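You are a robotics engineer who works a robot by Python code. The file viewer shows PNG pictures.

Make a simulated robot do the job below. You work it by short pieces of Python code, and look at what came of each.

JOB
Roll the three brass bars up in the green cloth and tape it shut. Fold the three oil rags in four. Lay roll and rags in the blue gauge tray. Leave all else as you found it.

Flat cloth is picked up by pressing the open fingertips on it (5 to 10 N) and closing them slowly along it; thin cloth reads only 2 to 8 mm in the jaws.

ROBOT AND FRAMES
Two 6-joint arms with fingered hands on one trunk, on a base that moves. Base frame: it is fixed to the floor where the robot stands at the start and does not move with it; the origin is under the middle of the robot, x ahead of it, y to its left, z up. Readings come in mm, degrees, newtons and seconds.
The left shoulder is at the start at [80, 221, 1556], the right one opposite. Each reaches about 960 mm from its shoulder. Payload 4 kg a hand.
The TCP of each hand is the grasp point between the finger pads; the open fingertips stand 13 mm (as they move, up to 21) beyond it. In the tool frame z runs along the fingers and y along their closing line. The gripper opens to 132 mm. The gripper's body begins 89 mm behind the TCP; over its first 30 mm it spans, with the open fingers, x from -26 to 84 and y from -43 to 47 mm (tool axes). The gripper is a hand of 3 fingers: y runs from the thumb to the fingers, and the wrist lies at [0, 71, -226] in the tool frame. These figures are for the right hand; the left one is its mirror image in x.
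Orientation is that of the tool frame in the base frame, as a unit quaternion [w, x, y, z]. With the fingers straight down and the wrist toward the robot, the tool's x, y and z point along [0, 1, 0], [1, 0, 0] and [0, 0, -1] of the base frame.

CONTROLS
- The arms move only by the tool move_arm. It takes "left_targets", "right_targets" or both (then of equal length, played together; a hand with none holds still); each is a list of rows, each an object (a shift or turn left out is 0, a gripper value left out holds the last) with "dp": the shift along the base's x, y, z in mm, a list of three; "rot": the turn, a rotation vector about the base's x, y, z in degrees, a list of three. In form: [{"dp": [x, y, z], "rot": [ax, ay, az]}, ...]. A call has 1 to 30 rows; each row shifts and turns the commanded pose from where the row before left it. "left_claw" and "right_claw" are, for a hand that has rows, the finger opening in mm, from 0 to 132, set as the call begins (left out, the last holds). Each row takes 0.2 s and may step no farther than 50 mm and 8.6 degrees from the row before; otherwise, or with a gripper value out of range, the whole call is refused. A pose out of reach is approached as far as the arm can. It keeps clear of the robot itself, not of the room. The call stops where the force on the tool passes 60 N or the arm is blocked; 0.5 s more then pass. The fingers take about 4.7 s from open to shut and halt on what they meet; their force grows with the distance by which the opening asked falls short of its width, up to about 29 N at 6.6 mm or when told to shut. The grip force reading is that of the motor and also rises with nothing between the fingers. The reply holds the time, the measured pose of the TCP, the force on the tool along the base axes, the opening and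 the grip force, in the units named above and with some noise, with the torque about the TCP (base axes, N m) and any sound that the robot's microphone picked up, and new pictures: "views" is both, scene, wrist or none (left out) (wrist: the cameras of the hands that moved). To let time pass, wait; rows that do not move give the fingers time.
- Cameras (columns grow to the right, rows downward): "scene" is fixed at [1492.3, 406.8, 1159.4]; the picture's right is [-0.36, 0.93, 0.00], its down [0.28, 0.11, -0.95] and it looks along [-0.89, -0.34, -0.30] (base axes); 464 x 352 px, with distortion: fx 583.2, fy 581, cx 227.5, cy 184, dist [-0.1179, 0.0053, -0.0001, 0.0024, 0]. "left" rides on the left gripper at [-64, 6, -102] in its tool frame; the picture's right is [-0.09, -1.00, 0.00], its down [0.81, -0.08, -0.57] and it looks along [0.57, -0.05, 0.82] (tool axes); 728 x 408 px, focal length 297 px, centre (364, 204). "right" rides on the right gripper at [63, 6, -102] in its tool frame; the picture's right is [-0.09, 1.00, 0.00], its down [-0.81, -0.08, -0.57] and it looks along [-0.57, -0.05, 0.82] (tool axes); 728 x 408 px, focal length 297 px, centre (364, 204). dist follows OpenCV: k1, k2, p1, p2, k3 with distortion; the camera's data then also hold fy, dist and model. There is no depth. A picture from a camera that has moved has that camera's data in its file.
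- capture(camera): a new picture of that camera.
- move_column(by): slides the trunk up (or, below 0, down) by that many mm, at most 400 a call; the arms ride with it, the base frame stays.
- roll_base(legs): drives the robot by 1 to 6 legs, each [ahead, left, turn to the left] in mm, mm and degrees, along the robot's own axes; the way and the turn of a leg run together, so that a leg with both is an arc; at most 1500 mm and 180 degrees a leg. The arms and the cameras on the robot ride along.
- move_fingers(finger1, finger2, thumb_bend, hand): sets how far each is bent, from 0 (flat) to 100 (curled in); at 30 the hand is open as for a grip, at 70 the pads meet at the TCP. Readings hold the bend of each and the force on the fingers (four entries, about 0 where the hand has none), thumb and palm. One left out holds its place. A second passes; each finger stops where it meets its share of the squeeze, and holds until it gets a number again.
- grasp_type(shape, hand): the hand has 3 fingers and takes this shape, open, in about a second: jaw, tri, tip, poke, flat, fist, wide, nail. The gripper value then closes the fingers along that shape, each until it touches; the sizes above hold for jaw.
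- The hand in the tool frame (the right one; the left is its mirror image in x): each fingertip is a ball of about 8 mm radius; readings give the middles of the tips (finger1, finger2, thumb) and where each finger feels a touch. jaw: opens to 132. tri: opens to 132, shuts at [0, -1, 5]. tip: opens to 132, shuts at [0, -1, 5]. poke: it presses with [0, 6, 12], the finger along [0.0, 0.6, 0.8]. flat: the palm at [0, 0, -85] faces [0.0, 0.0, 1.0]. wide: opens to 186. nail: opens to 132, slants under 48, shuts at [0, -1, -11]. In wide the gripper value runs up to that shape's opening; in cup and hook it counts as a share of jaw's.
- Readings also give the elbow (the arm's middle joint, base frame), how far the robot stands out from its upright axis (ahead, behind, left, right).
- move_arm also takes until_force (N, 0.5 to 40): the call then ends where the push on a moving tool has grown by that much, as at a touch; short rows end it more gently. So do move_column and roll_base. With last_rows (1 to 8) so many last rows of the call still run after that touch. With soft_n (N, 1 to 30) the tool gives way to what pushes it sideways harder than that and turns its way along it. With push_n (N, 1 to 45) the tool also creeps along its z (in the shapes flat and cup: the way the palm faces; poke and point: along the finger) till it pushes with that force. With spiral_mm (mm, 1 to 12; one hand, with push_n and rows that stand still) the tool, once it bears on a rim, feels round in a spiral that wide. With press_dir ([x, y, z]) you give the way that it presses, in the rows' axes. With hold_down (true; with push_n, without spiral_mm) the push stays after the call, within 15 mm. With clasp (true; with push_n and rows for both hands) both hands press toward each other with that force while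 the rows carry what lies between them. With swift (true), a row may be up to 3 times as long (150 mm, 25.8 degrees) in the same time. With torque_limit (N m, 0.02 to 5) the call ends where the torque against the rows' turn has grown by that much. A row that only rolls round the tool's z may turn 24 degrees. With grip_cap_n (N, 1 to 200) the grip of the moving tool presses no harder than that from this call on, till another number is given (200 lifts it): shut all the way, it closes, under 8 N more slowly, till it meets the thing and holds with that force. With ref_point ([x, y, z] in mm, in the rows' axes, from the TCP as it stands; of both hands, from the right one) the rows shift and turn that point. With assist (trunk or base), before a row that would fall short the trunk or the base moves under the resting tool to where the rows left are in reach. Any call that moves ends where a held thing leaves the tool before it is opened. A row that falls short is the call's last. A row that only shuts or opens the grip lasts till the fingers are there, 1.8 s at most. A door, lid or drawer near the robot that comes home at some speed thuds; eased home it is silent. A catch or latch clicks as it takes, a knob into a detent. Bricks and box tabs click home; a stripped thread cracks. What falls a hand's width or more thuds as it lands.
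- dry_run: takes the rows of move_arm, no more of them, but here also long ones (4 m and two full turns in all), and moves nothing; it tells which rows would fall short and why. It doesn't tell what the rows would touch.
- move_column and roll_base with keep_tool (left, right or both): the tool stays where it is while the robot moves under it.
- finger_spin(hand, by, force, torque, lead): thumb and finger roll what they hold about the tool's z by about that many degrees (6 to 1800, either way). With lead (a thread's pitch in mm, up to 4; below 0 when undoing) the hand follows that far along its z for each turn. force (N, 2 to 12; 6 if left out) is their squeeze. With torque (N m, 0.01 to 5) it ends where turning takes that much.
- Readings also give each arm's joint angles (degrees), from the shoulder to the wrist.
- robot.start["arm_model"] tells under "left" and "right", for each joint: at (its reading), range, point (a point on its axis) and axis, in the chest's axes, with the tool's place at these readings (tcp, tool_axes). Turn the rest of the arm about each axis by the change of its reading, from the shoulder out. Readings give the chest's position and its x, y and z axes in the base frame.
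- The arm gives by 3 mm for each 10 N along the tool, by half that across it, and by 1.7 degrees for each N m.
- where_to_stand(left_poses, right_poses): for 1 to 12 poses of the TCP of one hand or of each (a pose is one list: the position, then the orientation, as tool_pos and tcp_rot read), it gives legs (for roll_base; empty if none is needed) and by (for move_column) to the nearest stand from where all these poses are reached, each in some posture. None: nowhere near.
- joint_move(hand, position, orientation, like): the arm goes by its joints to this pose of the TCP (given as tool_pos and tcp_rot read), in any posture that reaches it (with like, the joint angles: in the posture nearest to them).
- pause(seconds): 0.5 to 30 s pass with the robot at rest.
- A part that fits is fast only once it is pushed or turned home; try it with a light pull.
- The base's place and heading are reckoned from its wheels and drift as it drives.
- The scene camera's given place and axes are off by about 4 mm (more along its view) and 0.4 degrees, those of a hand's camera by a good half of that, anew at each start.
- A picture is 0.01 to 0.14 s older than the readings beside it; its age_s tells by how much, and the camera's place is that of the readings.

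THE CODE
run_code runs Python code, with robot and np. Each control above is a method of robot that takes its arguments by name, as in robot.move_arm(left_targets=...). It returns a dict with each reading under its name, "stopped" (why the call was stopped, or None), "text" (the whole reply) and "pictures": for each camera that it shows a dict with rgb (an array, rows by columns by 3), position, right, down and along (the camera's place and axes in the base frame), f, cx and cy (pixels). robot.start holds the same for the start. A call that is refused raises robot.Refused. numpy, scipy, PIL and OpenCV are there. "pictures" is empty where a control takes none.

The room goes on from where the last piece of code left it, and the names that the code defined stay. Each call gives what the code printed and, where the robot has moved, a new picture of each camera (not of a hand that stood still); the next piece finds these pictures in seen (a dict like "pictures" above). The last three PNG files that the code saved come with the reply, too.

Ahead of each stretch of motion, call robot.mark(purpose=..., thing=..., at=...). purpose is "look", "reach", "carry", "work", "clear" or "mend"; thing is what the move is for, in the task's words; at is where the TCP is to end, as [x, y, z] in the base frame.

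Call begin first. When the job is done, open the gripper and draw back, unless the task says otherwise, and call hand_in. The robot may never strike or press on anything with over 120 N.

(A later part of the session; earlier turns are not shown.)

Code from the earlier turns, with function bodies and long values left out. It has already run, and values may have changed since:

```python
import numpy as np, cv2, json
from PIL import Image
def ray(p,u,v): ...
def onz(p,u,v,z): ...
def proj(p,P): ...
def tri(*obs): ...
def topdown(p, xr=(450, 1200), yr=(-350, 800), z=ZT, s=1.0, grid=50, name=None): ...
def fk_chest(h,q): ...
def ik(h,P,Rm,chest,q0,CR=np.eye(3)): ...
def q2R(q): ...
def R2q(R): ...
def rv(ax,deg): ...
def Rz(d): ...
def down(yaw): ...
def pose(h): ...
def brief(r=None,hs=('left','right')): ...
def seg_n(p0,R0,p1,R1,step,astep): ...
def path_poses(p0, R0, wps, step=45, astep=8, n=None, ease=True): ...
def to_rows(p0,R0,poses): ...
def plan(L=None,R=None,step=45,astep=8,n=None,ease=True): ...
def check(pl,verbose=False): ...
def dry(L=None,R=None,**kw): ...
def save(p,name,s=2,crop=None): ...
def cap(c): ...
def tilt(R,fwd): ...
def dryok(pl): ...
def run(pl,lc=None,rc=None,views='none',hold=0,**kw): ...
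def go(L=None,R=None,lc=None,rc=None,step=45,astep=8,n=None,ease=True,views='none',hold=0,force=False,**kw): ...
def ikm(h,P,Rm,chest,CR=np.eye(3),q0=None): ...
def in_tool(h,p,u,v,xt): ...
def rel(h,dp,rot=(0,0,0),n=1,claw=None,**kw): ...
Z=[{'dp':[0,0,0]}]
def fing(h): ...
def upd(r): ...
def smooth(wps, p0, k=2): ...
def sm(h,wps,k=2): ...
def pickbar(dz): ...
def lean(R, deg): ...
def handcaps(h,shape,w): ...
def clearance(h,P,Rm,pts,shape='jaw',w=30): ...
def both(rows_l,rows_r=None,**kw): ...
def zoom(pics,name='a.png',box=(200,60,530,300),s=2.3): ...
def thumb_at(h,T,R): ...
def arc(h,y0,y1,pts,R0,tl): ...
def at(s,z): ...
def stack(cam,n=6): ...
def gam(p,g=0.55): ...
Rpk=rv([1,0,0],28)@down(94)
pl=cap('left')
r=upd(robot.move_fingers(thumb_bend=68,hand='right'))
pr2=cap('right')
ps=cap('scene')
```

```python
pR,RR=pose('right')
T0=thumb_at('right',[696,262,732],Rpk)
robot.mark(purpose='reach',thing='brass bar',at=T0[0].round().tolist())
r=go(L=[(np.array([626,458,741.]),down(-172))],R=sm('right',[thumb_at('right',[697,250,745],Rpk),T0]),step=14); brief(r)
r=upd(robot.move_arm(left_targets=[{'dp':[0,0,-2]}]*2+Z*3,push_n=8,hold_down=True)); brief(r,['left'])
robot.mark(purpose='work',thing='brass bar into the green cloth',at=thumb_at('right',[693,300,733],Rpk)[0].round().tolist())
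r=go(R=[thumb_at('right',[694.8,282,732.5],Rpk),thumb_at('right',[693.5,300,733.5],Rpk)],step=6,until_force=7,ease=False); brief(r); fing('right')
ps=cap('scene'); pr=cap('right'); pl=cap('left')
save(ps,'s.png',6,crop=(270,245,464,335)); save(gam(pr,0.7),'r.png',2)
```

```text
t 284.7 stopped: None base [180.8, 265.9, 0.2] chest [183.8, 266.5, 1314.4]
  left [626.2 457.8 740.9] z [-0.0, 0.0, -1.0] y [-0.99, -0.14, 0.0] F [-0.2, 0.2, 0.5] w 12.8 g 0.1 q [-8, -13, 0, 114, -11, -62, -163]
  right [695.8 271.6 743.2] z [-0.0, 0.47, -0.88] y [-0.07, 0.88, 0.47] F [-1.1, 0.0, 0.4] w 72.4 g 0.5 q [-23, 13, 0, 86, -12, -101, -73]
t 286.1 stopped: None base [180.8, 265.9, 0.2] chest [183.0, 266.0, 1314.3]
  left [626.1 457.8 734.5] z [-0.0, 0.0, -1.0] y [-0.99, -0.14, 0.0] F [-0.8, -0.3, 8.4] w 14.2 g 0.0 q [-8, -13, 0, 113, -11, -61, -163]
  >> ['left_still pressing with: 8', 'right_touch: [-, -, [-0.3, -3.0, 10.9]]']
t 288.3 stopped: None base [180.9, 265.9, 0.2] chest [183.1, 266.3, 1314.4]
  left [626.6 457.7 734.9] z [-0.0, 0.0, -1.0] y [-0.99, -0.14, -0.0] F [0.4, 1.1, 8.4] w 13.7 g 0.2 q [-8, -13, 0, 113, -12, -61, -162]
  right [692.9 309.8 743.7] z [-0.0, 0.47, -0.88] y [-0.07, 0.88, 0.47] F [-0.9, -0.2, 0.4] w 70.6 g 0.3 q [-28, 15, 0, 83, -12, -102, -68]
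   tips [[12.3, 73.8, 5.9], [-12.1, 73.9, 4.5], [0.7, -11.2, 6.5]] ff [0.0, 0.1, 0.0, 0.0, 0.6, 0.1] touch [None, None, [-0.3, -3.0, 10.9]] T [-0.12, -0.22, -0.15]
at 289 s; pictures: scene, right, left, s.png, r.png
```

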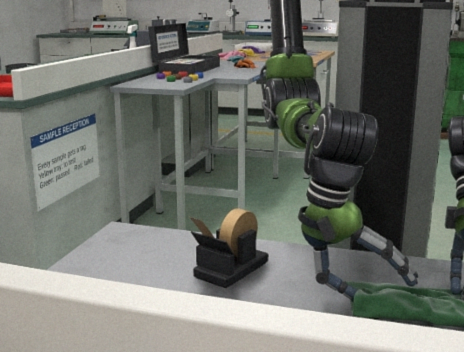

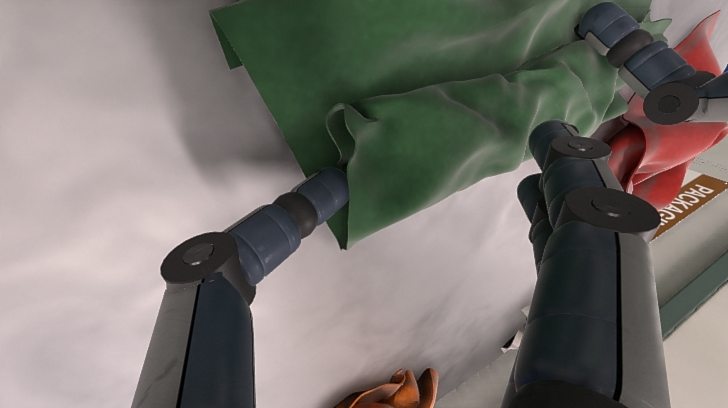

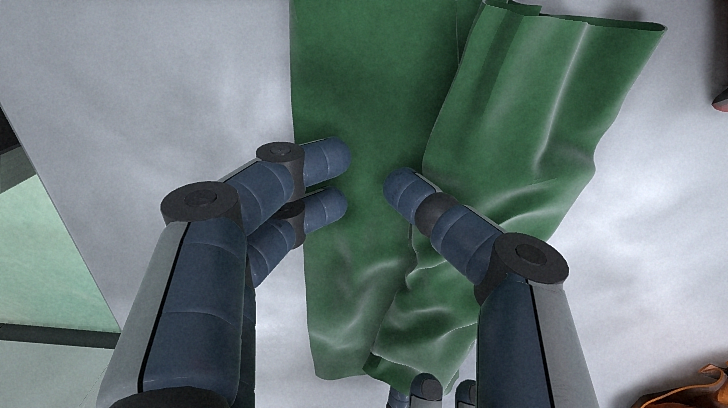

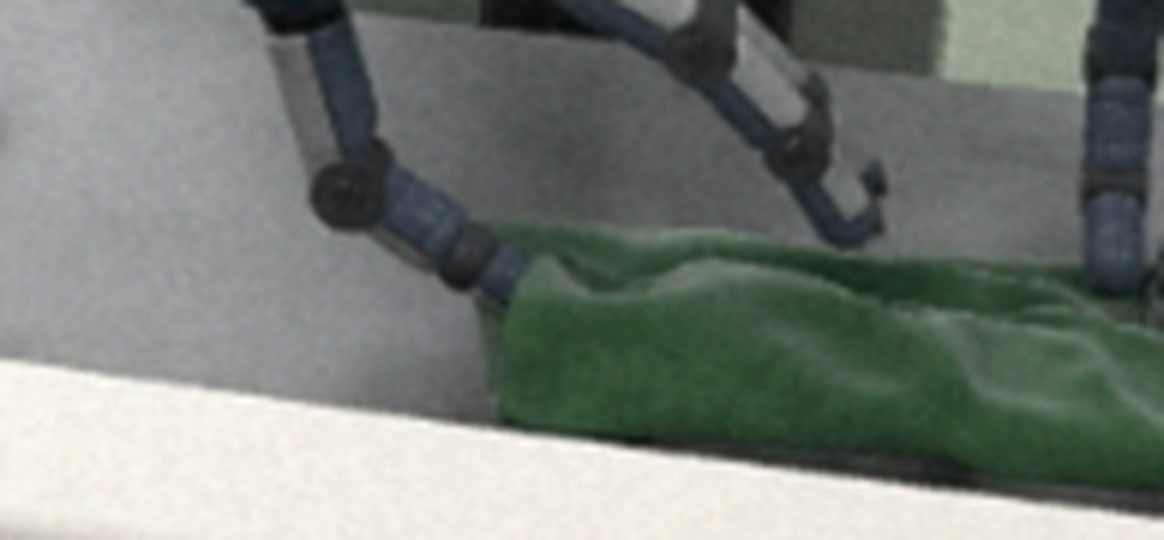

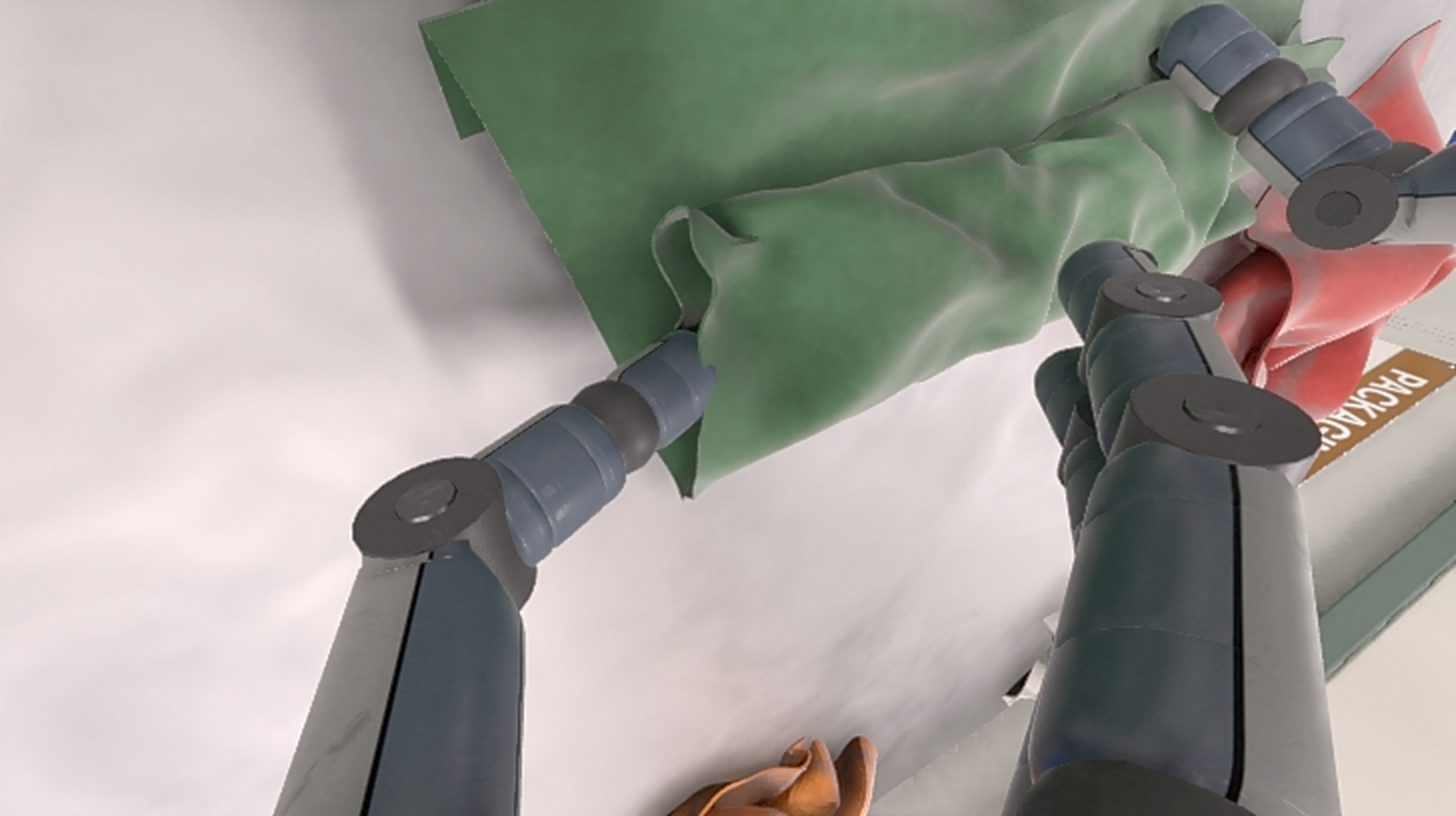

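```python
Rp2=rv([1,0,0],35)@down(94)
robot.mark(purpose='work',thing='brass bar into the green cloth',at=thumb_at('right',[691.5,329,733],Rp2)[0].round().tolist())
r=go(R=[thumb_at('right',[691.5,329,733],Rp2)],step=6,astep=2,until_force=5,ease=False); brief(r); fing('right')
ps=cap('scene'); pr=cap('right'); pl=cap('left')
save(ps,'s.png',6,crop=(270,245,464,335)); save(gam(pr,0.7),'r.png',2); save(gam(pl,0.7),'l.png',2)
```

```text
>> ['left_still pressing with: 8', 'right_touch: [-, -, [0.2, -5.9, 9.1]]']
t 290.4 stopped: None base [180.8, 265.9, 0.2] chest [183.0, 266.3, 1314.4]
  left [626.5 457.6 735. ] z [-0.0, 0.0, -1.0] y [-0.99, -0.14, -0.0] F [-0.1, 1.1, 8.9] w 13.5 g 0.0 q [-8, -13, 0, 113, -11, -61, -162]
  right [691.6 333.9 744.9] z [0.0, 0.57, -0.82] y [-0.07, 0.82, 0.57] F [-1.3, -0.6, 0.8] w 71.6 g 0.3 q [-27, 15, 0, 83, -6, -98, -67]
   tips [[12.3, 73.8, 5.9], [-12.1, 73.9, 4.5], [0.3, -11.5, 4.2]] ff [0.1, 0.1, 0.1, 0.0, 0.6, 0.0] touch [None, None, [0.2, -5.9, 9.1]] T [-0.06, -0.27, -0.21]
at 290 s; pictures: scene, right, s.png, r.png, l.png
```

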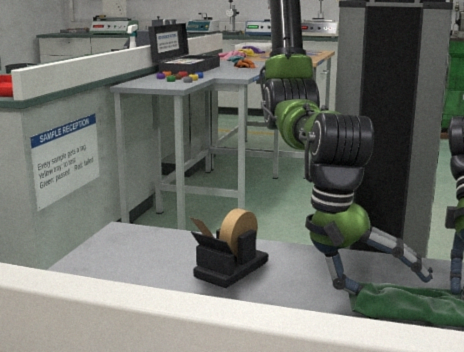

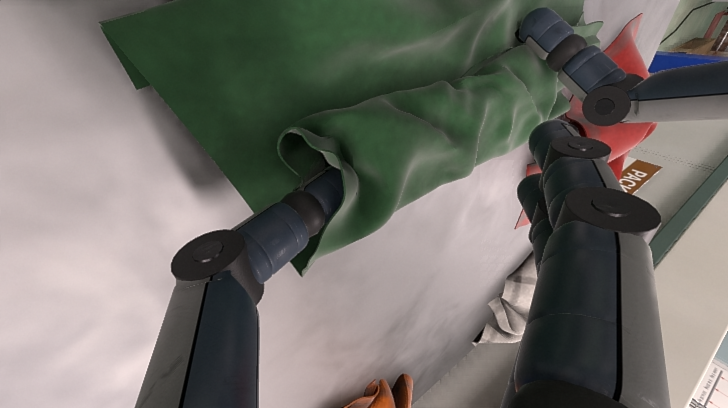

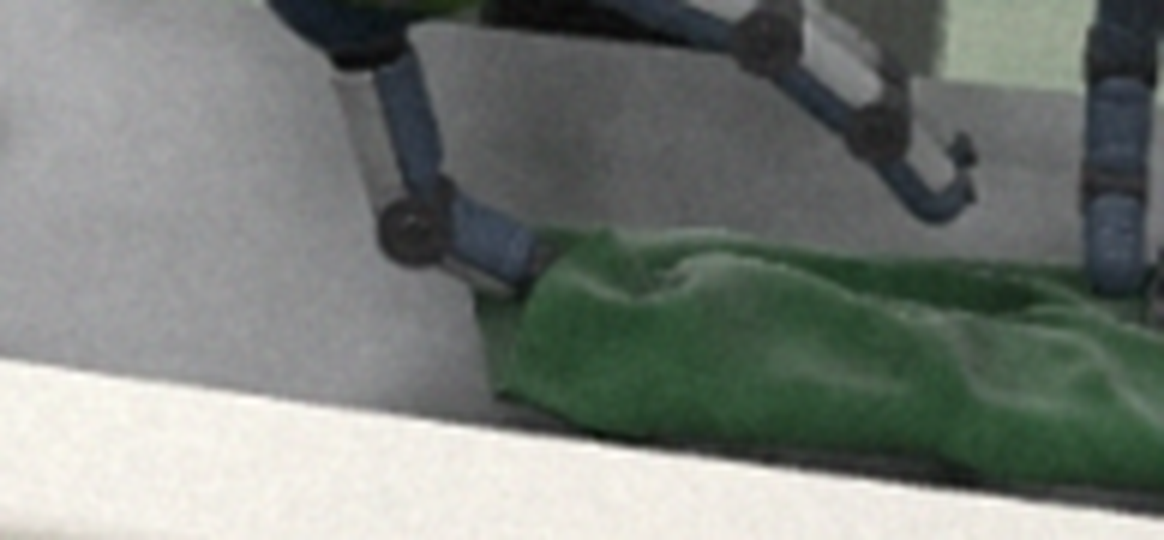

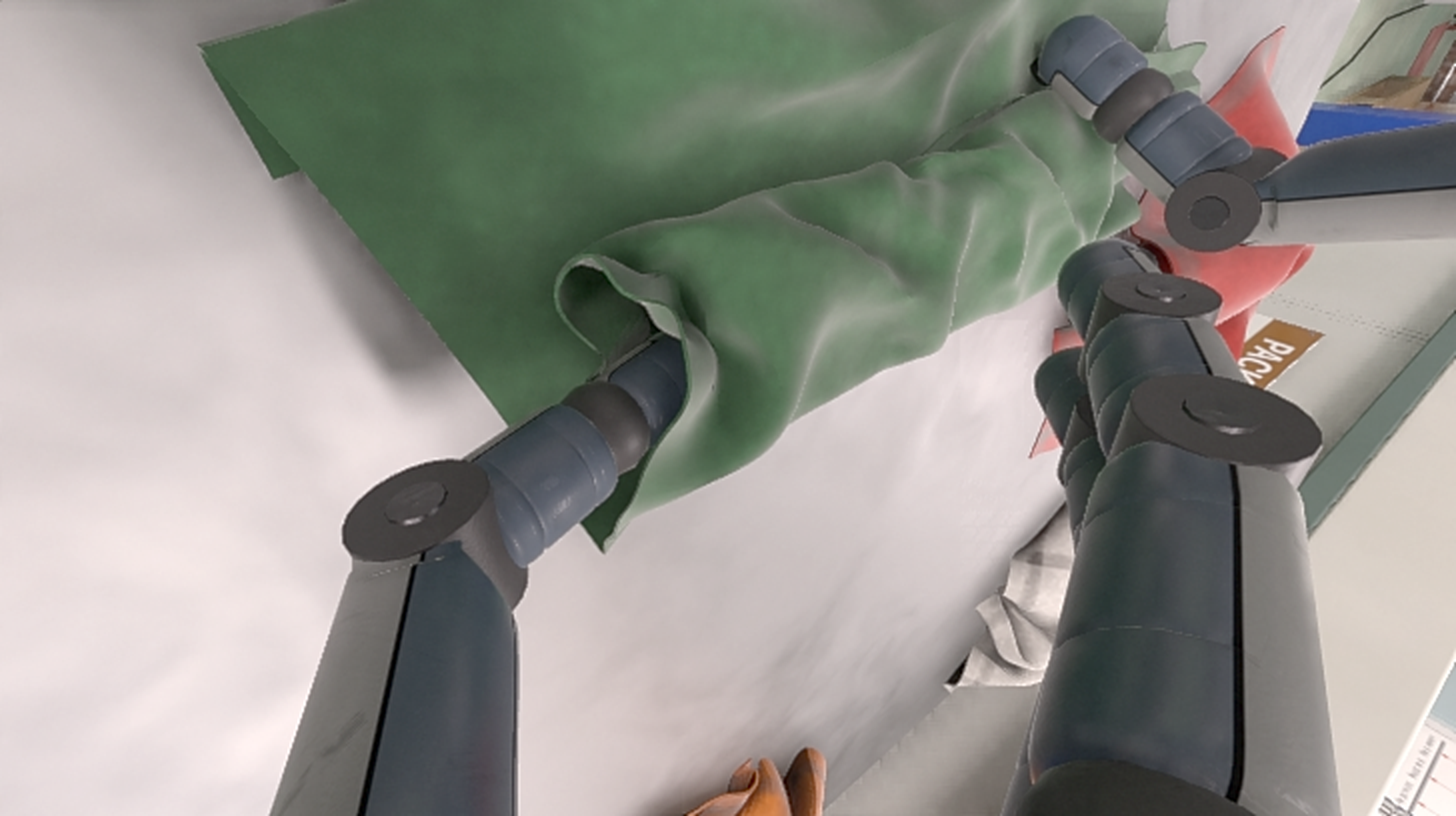

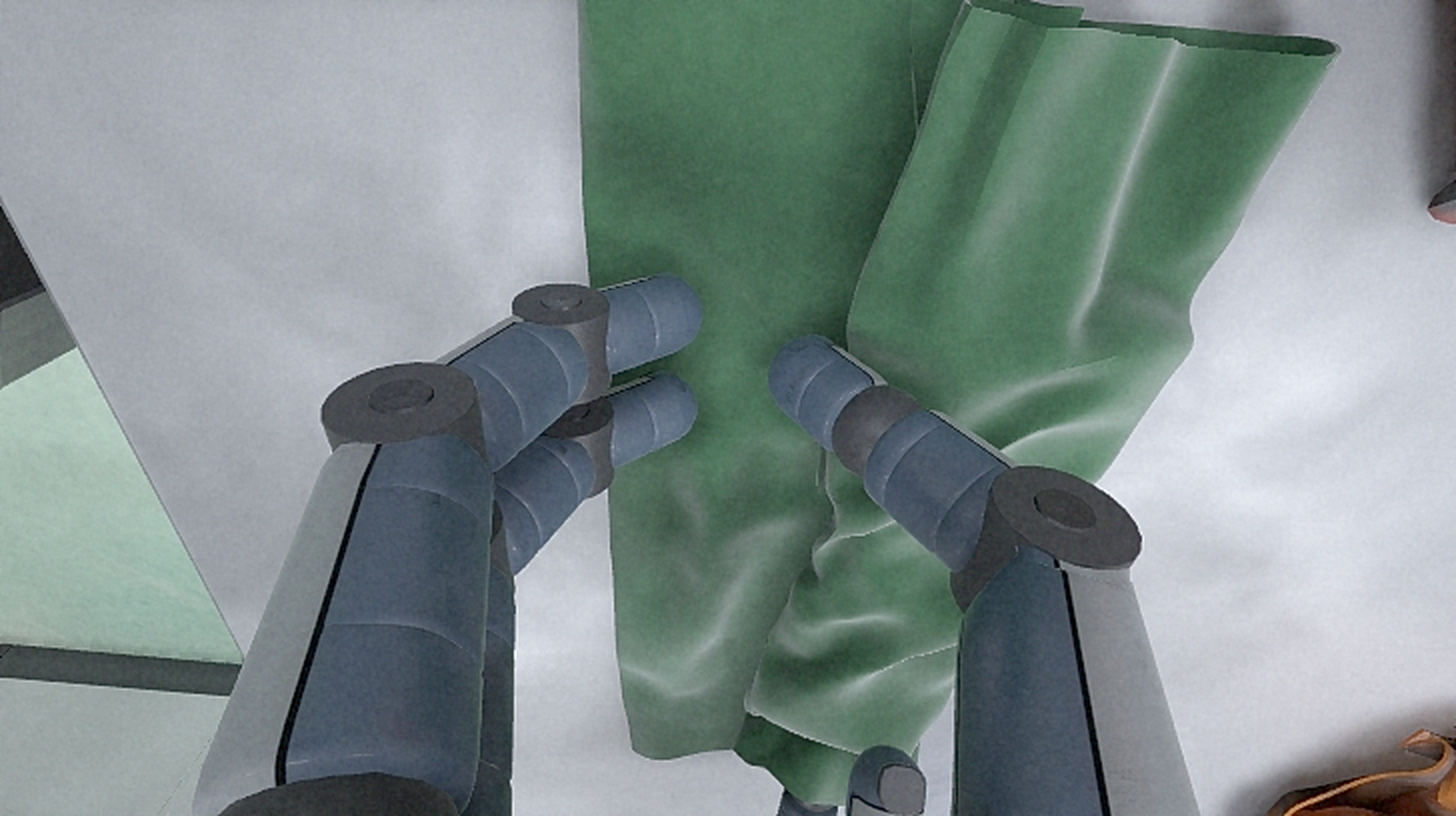

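```python
robot.mark(purpose='clear',thing='brass bar',at=[695,285,750])
pR,RR=pose('right')
r=go(R=[thumb_at('right',[693.5,300,736],Rp2),thumb_at('right',[695,275,744],Rp2)],step=12); 
pr=cap('right'); save(gam(pr,0.6),'r0.png',4,crop=(250,40,550,240))
robot.mark(purpose='reach',thing='green cloth edge',at=[628,345,770])
pR,RR=pose('right'); pL,RL=pose('left')
Lw=sm('left',[(pL+[0,2,20],RL),(np.array([612,478,768.]),down(-171))])
Rw=sm('right',[(np.array([690,280,778.]),rv([1,0,0],22)@down(115)),(np.array([660,305,790.]),rv([1,0,0],8)@down(160)),(np.array([632,343,770.]),down(188))])
r=go(L=Lw,R=Rw,lc=24,rc=24); brief(r); fing('right'); fing('left')
ps=cap('scene'); pr=cap('right'); pl=cap('left')
a=topdown(gam(pl,0.7),xr=(570,750),yr=(260,560),z=725,s=3.5,grid=20); b=topdown(gam(pr,0.7),xr=(570,750),yr=(260,560),z=725,s=3.5,grid=20)
Image.fromarray(np.vstack([a,b])).save('a.png')
```

```text
>> ['left_still pressing with: 8']
t 295.6 stopped: None base [180.8, 265.9, 0.2] chest [183.2, 266.8, 1314.4]
  left [611.4 478.7 764.6] z [0.0, 0.0, -1.0] y [-0.99, -0.16, -0.0] F [0.2, 0.2, -0.2] w 23.2 g 0.0 q [-4, -15, 0, 120, -10, -65, -165]
  right [632.1 343.5 769.7] z [0.0, -0.0, -1.0] y [-0.99, -0.15, -0.0] F [-0.4, 0.1, 0.9] w 23.9 g 0.1 q [-44, 6, 0, 99, -23, -72, -144]
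   tips [[12.2, 19.9, 5.3], [-12.3, 19.9, 4.8], [-0.6, -20.9, 3.2]] ff [0.0, 0.0, 0.0, 0.0, 0.0, 0.0] touch None T [-0.03, -0.05, -0.02]
   tips [[-11.8, 20.8, 4.6], [12.3, 19.6, 5.6], [-0.5, -21.3, 3.9]] ff [0.0, 0.0, 0.0, 0.0, 0.0, 0.1] touch None T [-0.04, 0.03, -0.01]
at 296 s; pictures: scene, right, left, r0.png, a.png
```

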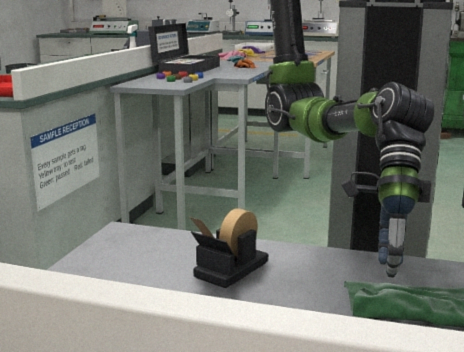

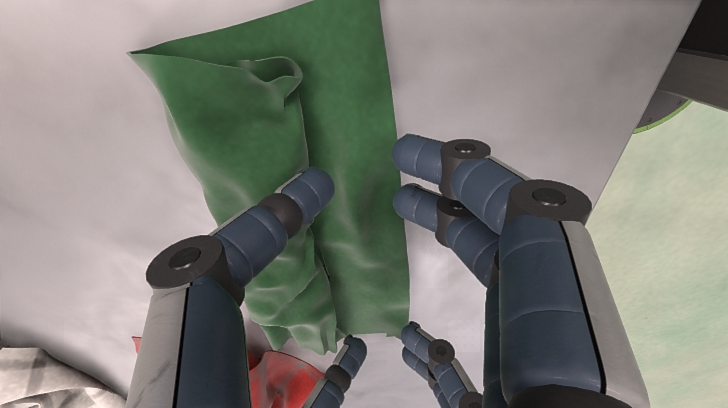

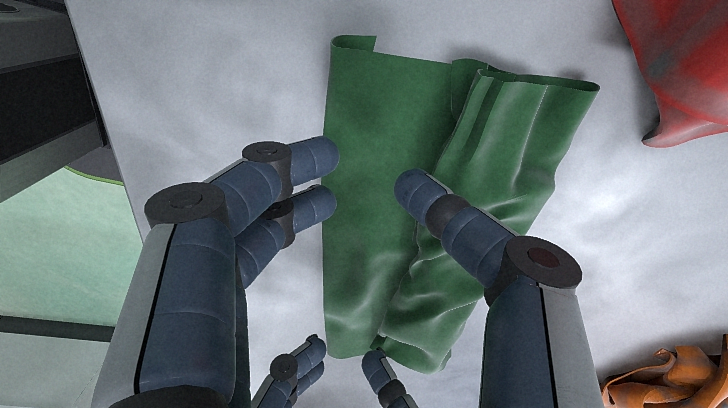

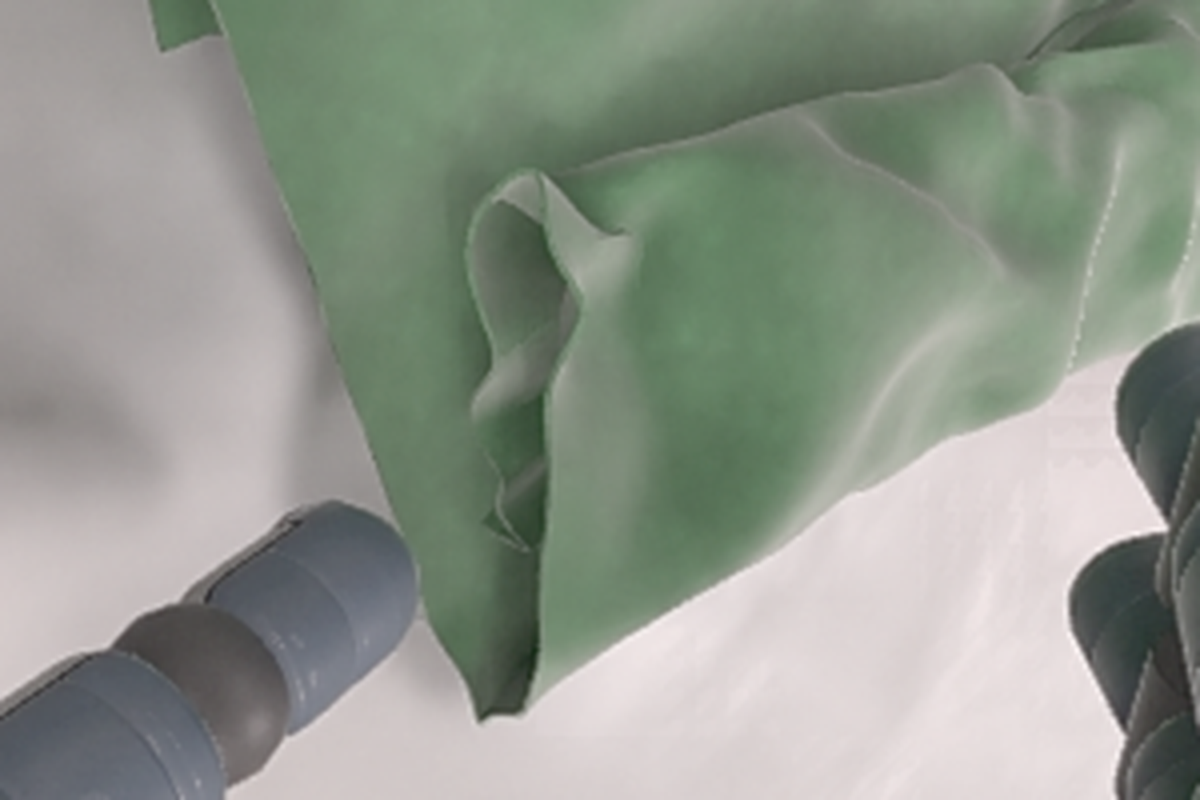

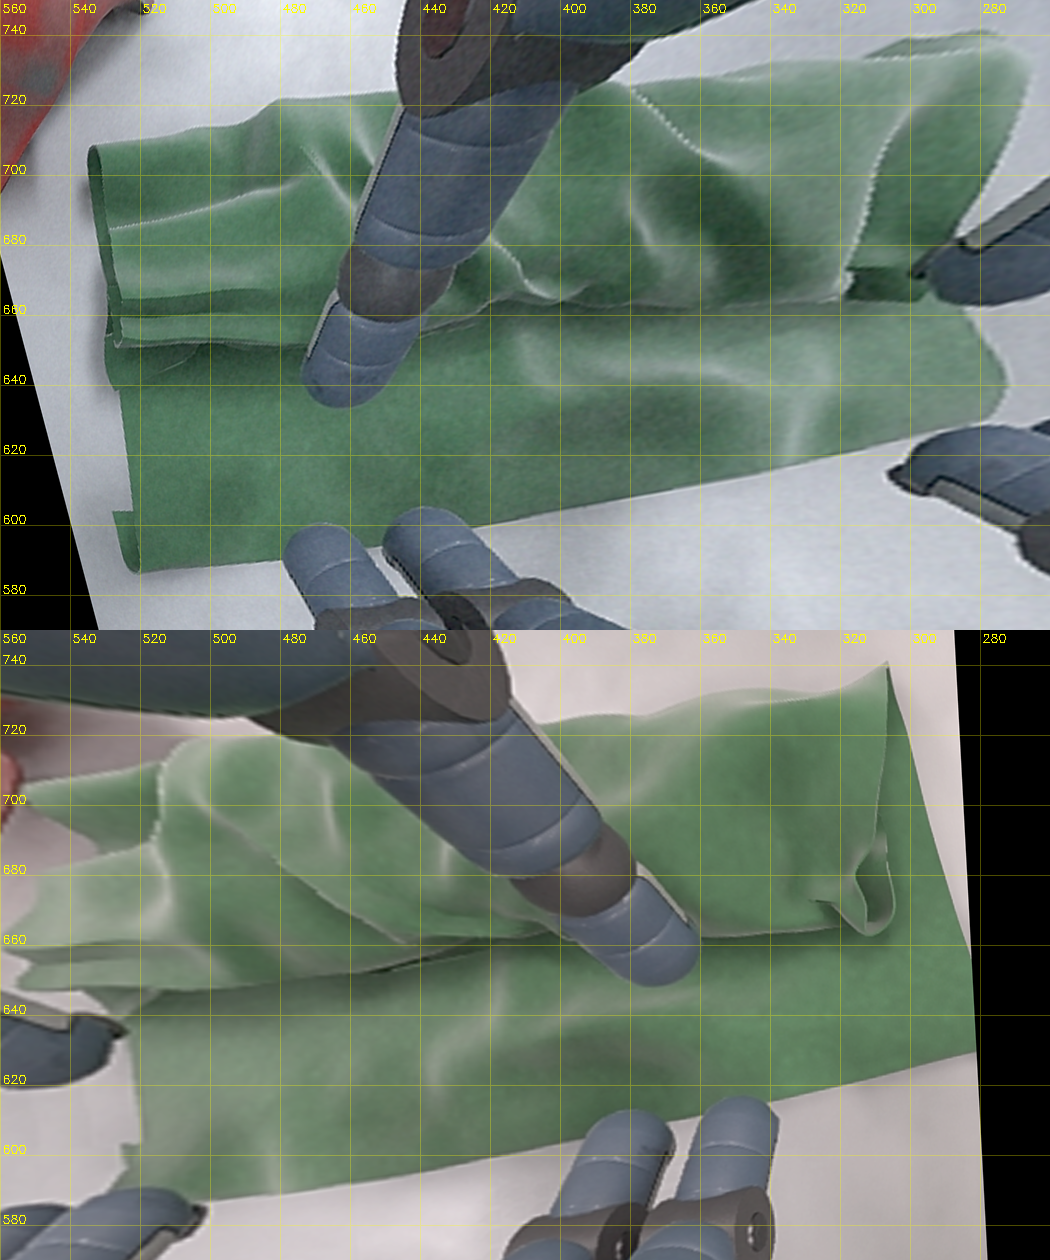

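```python
robot.mark(purpose='reach',thing='green cloth edge',at=[618,345,735])
r=go(L=[(np.array([593,480,738.]),down(-171))],R=[(np.array([618.5,346,738.]),down(190))],step=10)
r=both([[0,0,-1.5]]*2+[[0,0,0]]*2,push_n=7); brief(r)
pl=cap('left'); pr=cap('right')
robot.mark(purpose='work',thing='green cloth edge',at=[631,348,735])
d=np.array([np.cos(np.radians(9)),np.sin(np.radians(9)),0])*13/4
r=both([d]*4+[[0,0,0]]*5,push_n=7,left_claw=0,right_claw=0); brief(r); fing('left'); fing('right')
pl2=cap('left'); pr2=cap('right')
Image.fromarray(np.vstack([np.hstack([cv2.resize(gam(p,0.7)['rgb'][20:300,230:530],None,fx=2.2,fy=2.2,interpolation=cv2.INTER_CUBIC) for p in ps_]) for ps_ in ((pl,pr),(pl2,pr2))])).save('a.png')
```

```text
>> ['left_mean force: [-0.35, 1.09, 9.12]', 'right_mean force: [0.09, -0.49, 9.25]']
t 298.3 stopped: None base [180.8, 265.9, 0.2] chest [181.4, 266.4, 1314.5]
  left [592.8 479.8 734.1] z [0.01, 0.0, -1.0] y [-0.99, -0.16, -0.01] F [-0.6, 0.6, 8.6] w 24.8 g 0.0 q [-4, -18, 0, 117, -10, -59, -165]
  right [618.9 346.4 734.8] z [0.01, 0.0, -1.0] y [-0.99, -0.17, -0.01] F [-0.6, 0.0, 8.6] w 24.5 g 0.0 q [-45, 4, 0, 95, -24, -66, -141]
  >> ['left_mean force: [-0.08, -0.56, 7.03]', 'right_mean force: [-0.79, 0.89, 6.65]']
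t 300.7 stopped: None base [180.9, 265.9, 0.2] chest [182.6, 266.5, 1314.3]
  left [606.7 480.9 734.1] z [0.01, 0.0, -1.0] y [-0.99, -0.16, -0.01] F [0.8, -1.8, 5.3] w 0.0 g 29.1 q [-4, -16, 0, 115, -10, -60, -166]
  right [631.5 348.9 735. ] z [-0.0, 0.0, -1.0] y [-0.99, -0.17, 0.0] F [-0.1, 2.5, 3.5] w 0.0 g 28.7 q [-44, 6, 0, 93, -23, -66, -142]
   tips [[-12.9, 4.1, 4.6], [11.3, 4.2, 4.5], [0.4, -5.0, 2.8]] ff [0.1, 0.0, 0.0, 0.0, 0.0, 0.0] touch None T [-0.06, -0.03, -0.01]
   tips [[11.2, 3.8, 5.1], [-11.9, 1.9, 3.7], [0.1, -3.9, 3.1]] ff [0.2, 0.1, 0.1, 0.0, 0.0, 0.1] touch None T [0.03, 0.04, 0.0]
at 301 s; pictures: scene, right, left, a.png
```

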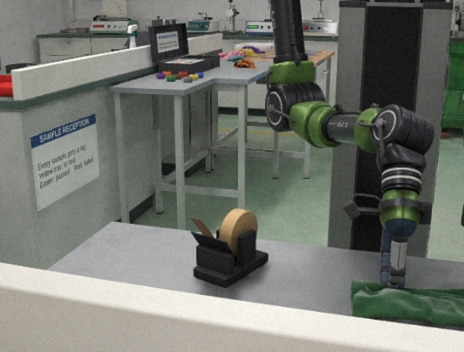

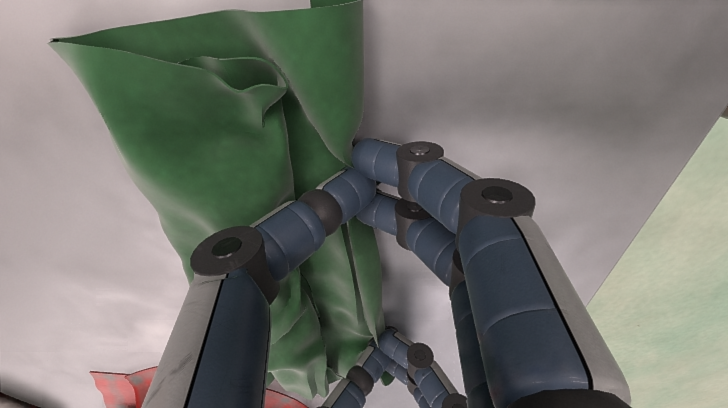

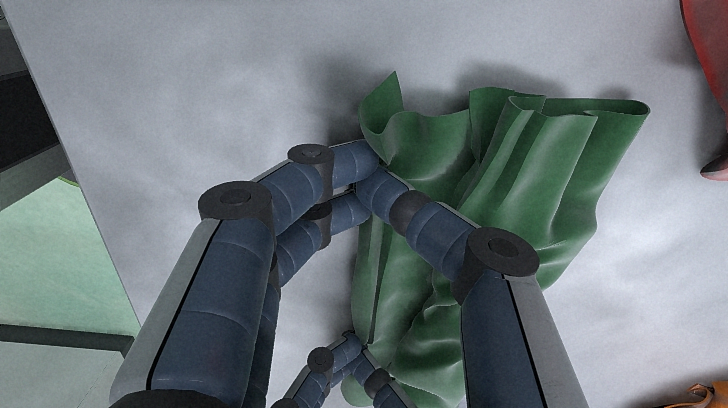

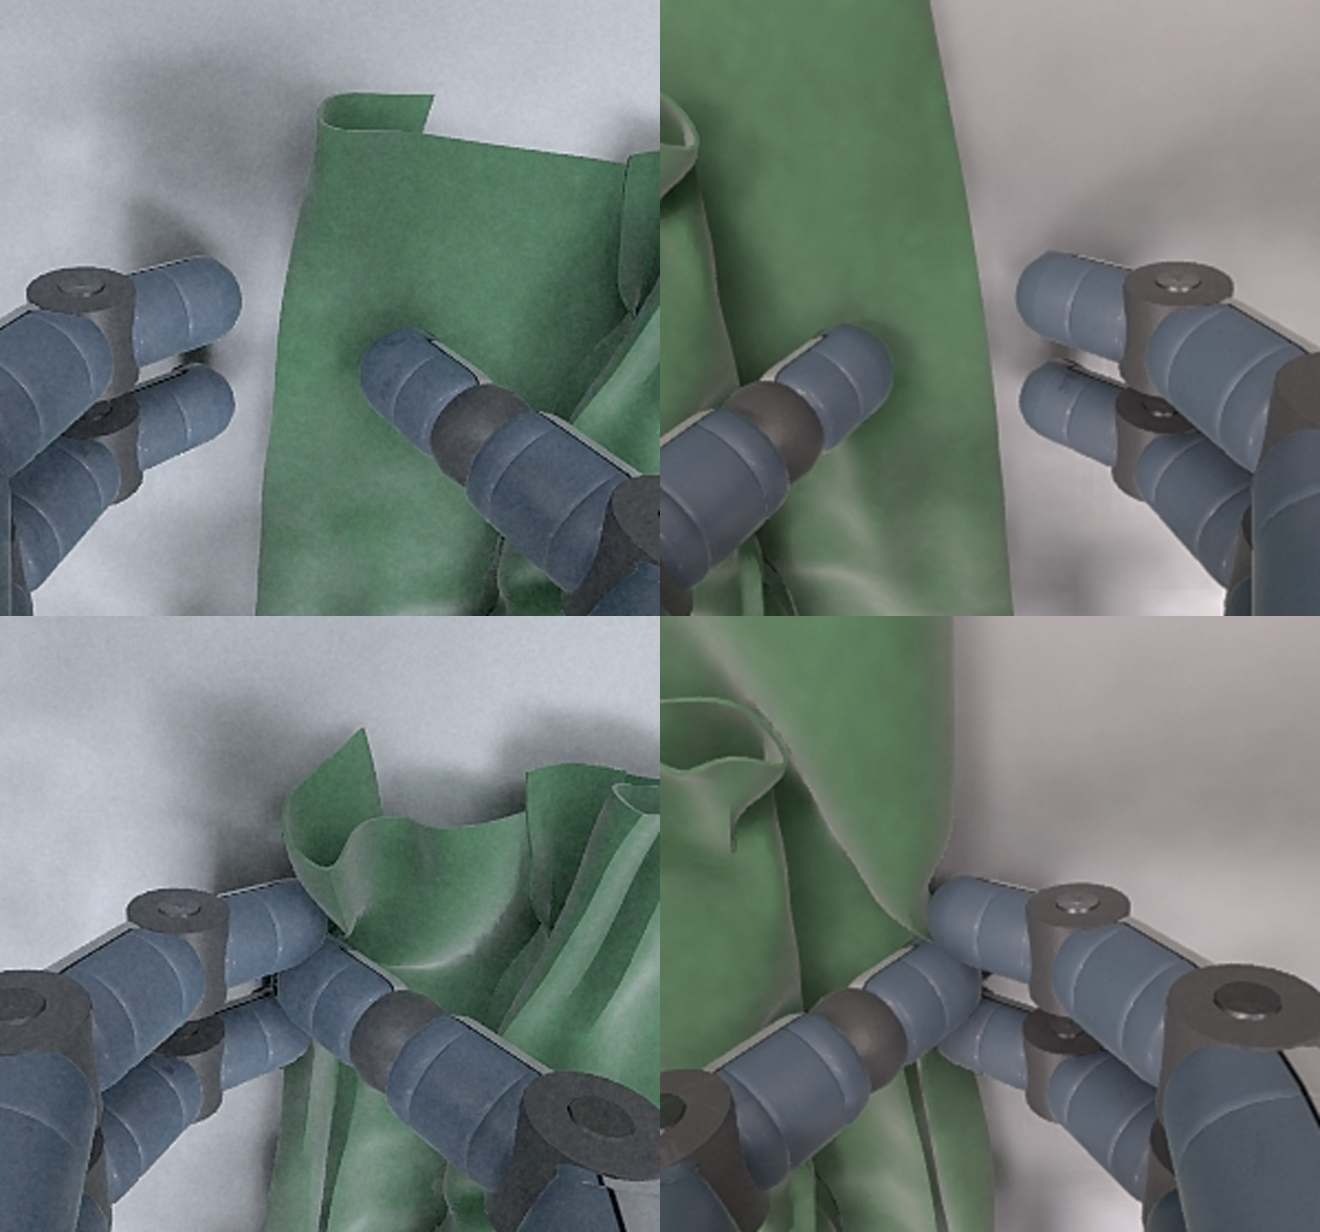

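```python
pR,RR=pose('right'); pL,RL=pose('left')
RL=down(-171); RR=down(190)
Lw=[(np.array(p,float),RL) for p in [(608,479.5,743),(614,480,757),(632,481,778),(660,483,789),(686,484,781),(703,485,763)]]
Rw=[(np.array(p,float),RR) for p in [(632,350.5,742),(635,351,752),(647,352,768),(668,353.5,779),(686,354.5,774),(697,355.5,763)]]
robot.mark(purpose='work',thing='green cloth',at=[697,355,763])
r=go(L=Lw,R=Rw,step=12,n=16); brief(r); fing('left'); fing('right')
pl=cap('left'); pr=cap('right'); ps=cap('scene')
save(gam(pl,0.7),'l.png',2); save(gam(pr,0.7),'r.png',2); save(ps,'s.png',6,crop=(310,245,464,335))
```

```text
t 304.5 stopped: None base [180.8, 265.9, 0.2] chest [183.9, 266.8, 1314.4]
  left [701.5 485.4 761.2] z [-0.01, -0.0, -1.0] y [-0.99, -0.16, 0.01] F [-0.7, -0.4, -0.1] w 0.0 g 29.6 q [-2, -1, 0, 106, -8, -66, -168]
  right [696.5 354.1 760.8] z [0.0, 0.0, -1.0] y [-0.99, -0.17, -0.0] F [-0.5, 0.2, 0.3] w 0.0 g 28.9 q [-39, 14, 0, 87, -20, -66, -148]
   tips [[-12.9, 4.1, 4.6], [11.3, 4.2, 4.5], [0.3, -4.1, 2.7]] ff [0.0, 0.0, 0.1, 0.1, 0.0, 0.1] touch None T [-0.01, -0.05, -0.01]
   tips [[11.2, 3.8, 5.1], [-12.6, 1.6, 2.9], [-0.3, -2.1, 2.6]] ff [0.0, 0.0, 0.0, 0.1, 0.0, 0.1] touch None T [0.02, -0.04, -0.01]
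at 305 s; pictures: scene, right, left, l.png, r.png, s.png
```

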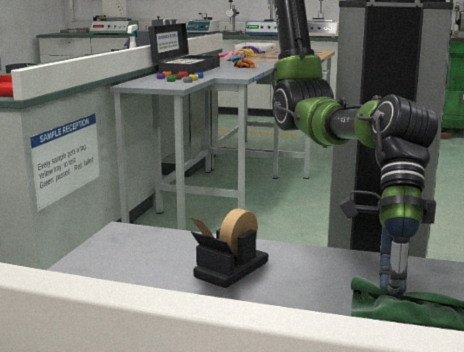

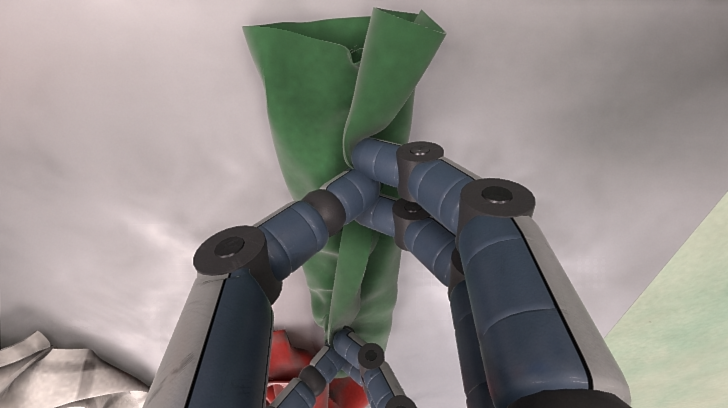

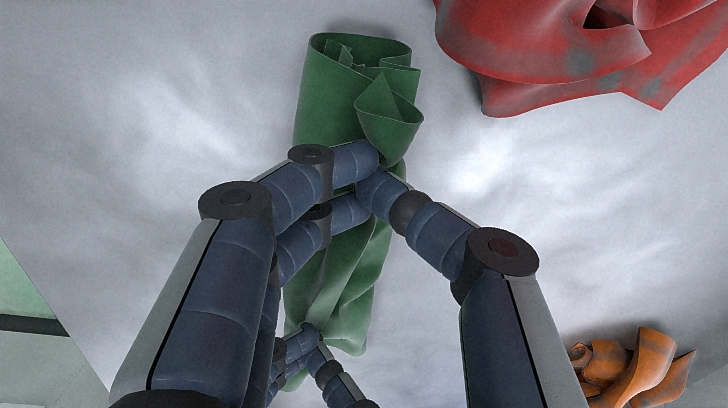

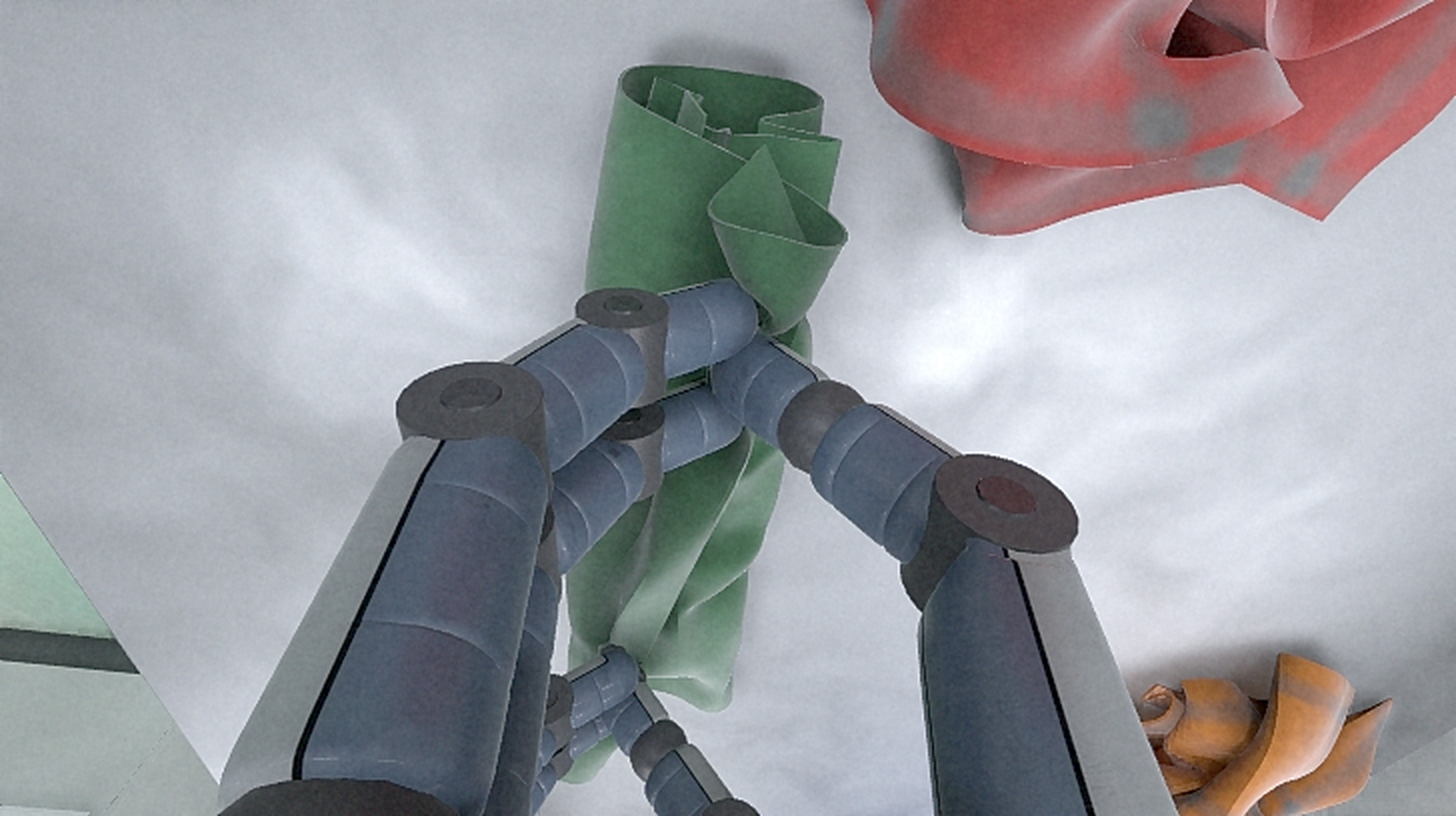

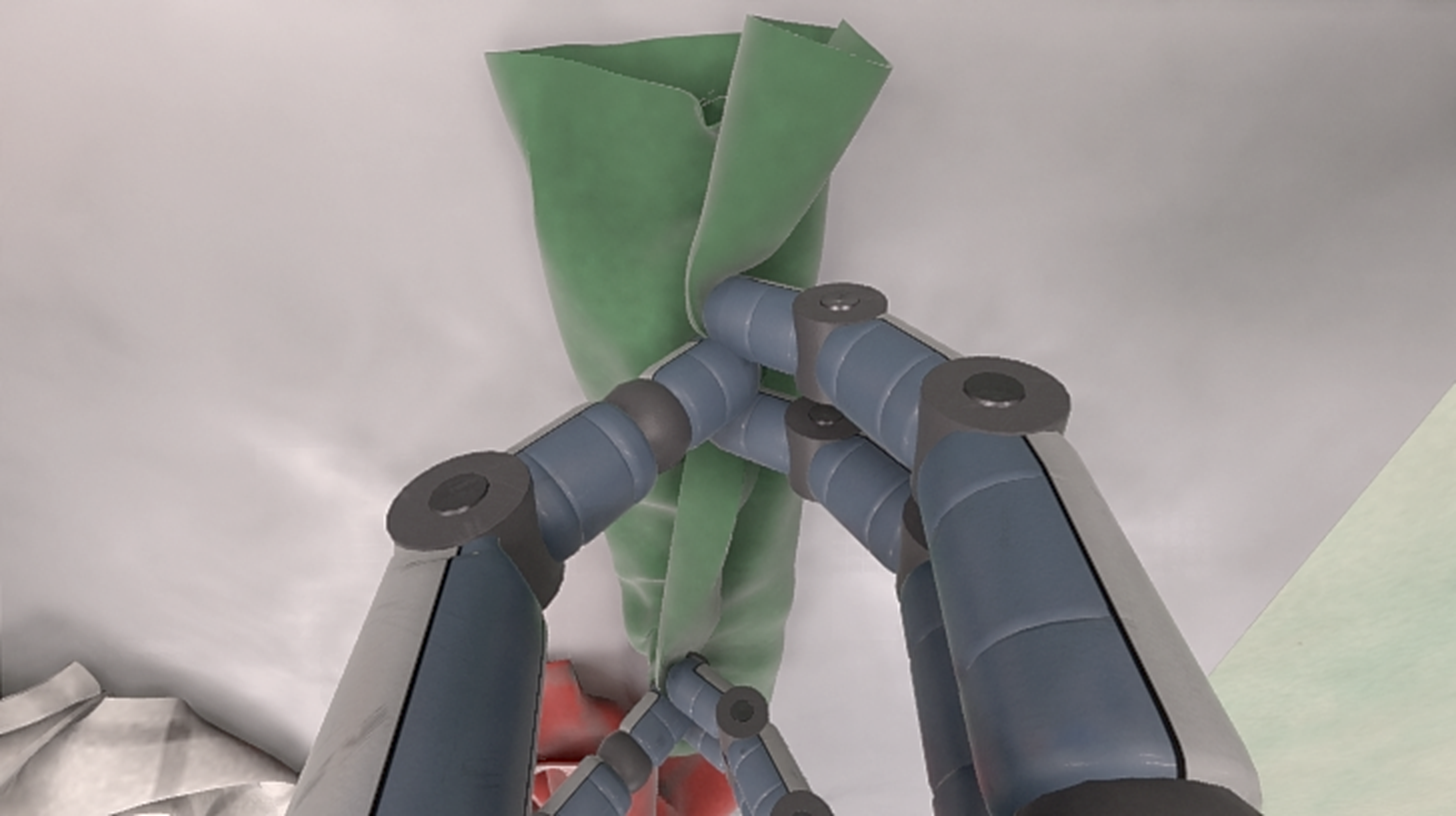

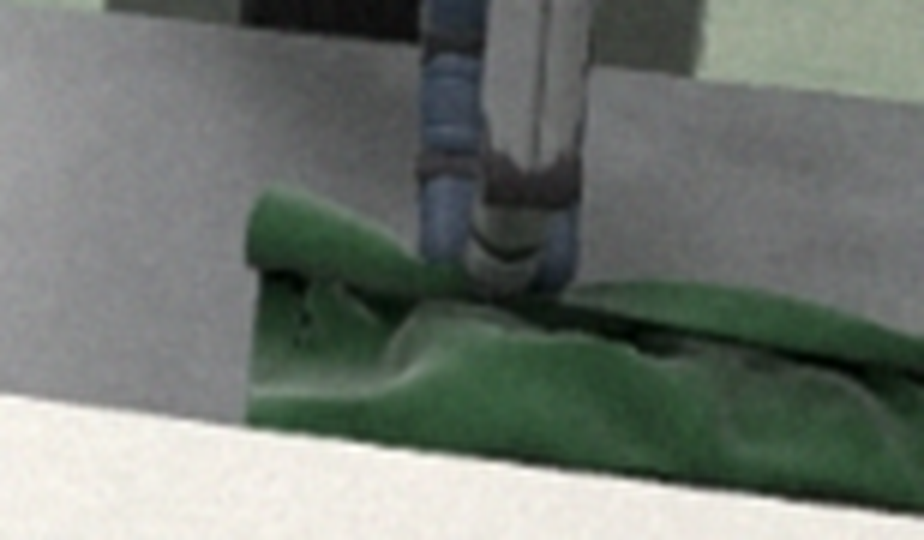

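```python
robot.mark(purpose='work',thing='green cloth',at=[697,354,752])
r=both([[-1,0,-2]]*2+[[0,0,0]]*3,[[0.5,0,-2]]*2+[[0,0,0]]*3,push_n=4); brief(r)
robot.mark(purpose='clear',thing='green cloth',at=[700,330,800])
r=rel('right',[0,0,0],n=1,claw=26); brief(r,['right'])
pR,RR=pose('right')
r=go(R=sm('right',[(pR+[2,-2,22],RR),(np.array([705,325,810.]),down(184))]),step=20); brief(r)
pl=cap('left'); pr=cap('right'); ps=cap('scene')
save(gam(pl,0.7),'l.png',2); save(gam(pr,0.7),'r.png',2); save(ps,'s.png',6,crop=(310,245,464,335))
```

```text
>> ['left_mean force: [-0.26, 0.2, 1.24]', 'right_mean force: [-0.09, 0.55, 1.62]']
t 306.2 stopped: None base [180.8, 265.9, 0.2] chest [183.7, 266.8, 1314.4]
  left [699.9 485.4 751. ] z [-0.01, -0.0, -1.0] y [-0.99, -0.16, 0.01] F [0.0, 0.2, 1.7] w 0.0 g 28.7 q [-2, -2, 0, 105, -8, -64, -168]
  right [697.8 354.6 754.7] z [0.0, 0.0, -1.0] y [-0.99, -0.17, -0.0] F [-0.3, 0.5, 2.0] w 0.0 g 29.2 q [-39, 14, 0, 86, -20, -65, -148]
  >> ['left_mean force: [-0.17, 0.29, 1.76]', 'right_mean force: [-0.2, 0.21, 1.32]']
t 307.4 stopped: None base [180.8, 265.9, 0.2] chest [183.9, 266.8, 1314.3]
  right [697.9 354.5 753.8] z [0.0, 0.0, -1.0] y [-0.99, -0.17, -0.0] F [-0.4, 0.1, 0.7] w 26.5 g 0.0 q [-39, 14, 0, 86, -20, -65, -148]
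t 308.9 stopped: None base [180.8, 265.9, 0.2] chest [183.9, 266.7, 1314.3]
  left [699.9 485.4 750.9] z [-0.01, -0.0, -1.0] y [-0.99, -0.16, 0.01] F [-0.2, 0.5, 1.6] w 0.0 g 29.1 q [-2, -2, 0, 105, -8, -64, -168]
  right [704.2 324.7 809.7] z [-0.0, 0.0, -1.0] y [-1.0, -0.08, -0.0] F [0.3, 0.3, 0.4] w 25.6 g 0.1 q [-36, 14, 0, 96, -20, -75, -149]
at 309 s; pictures: scene, right, left, l.png, r.png, s.png
```

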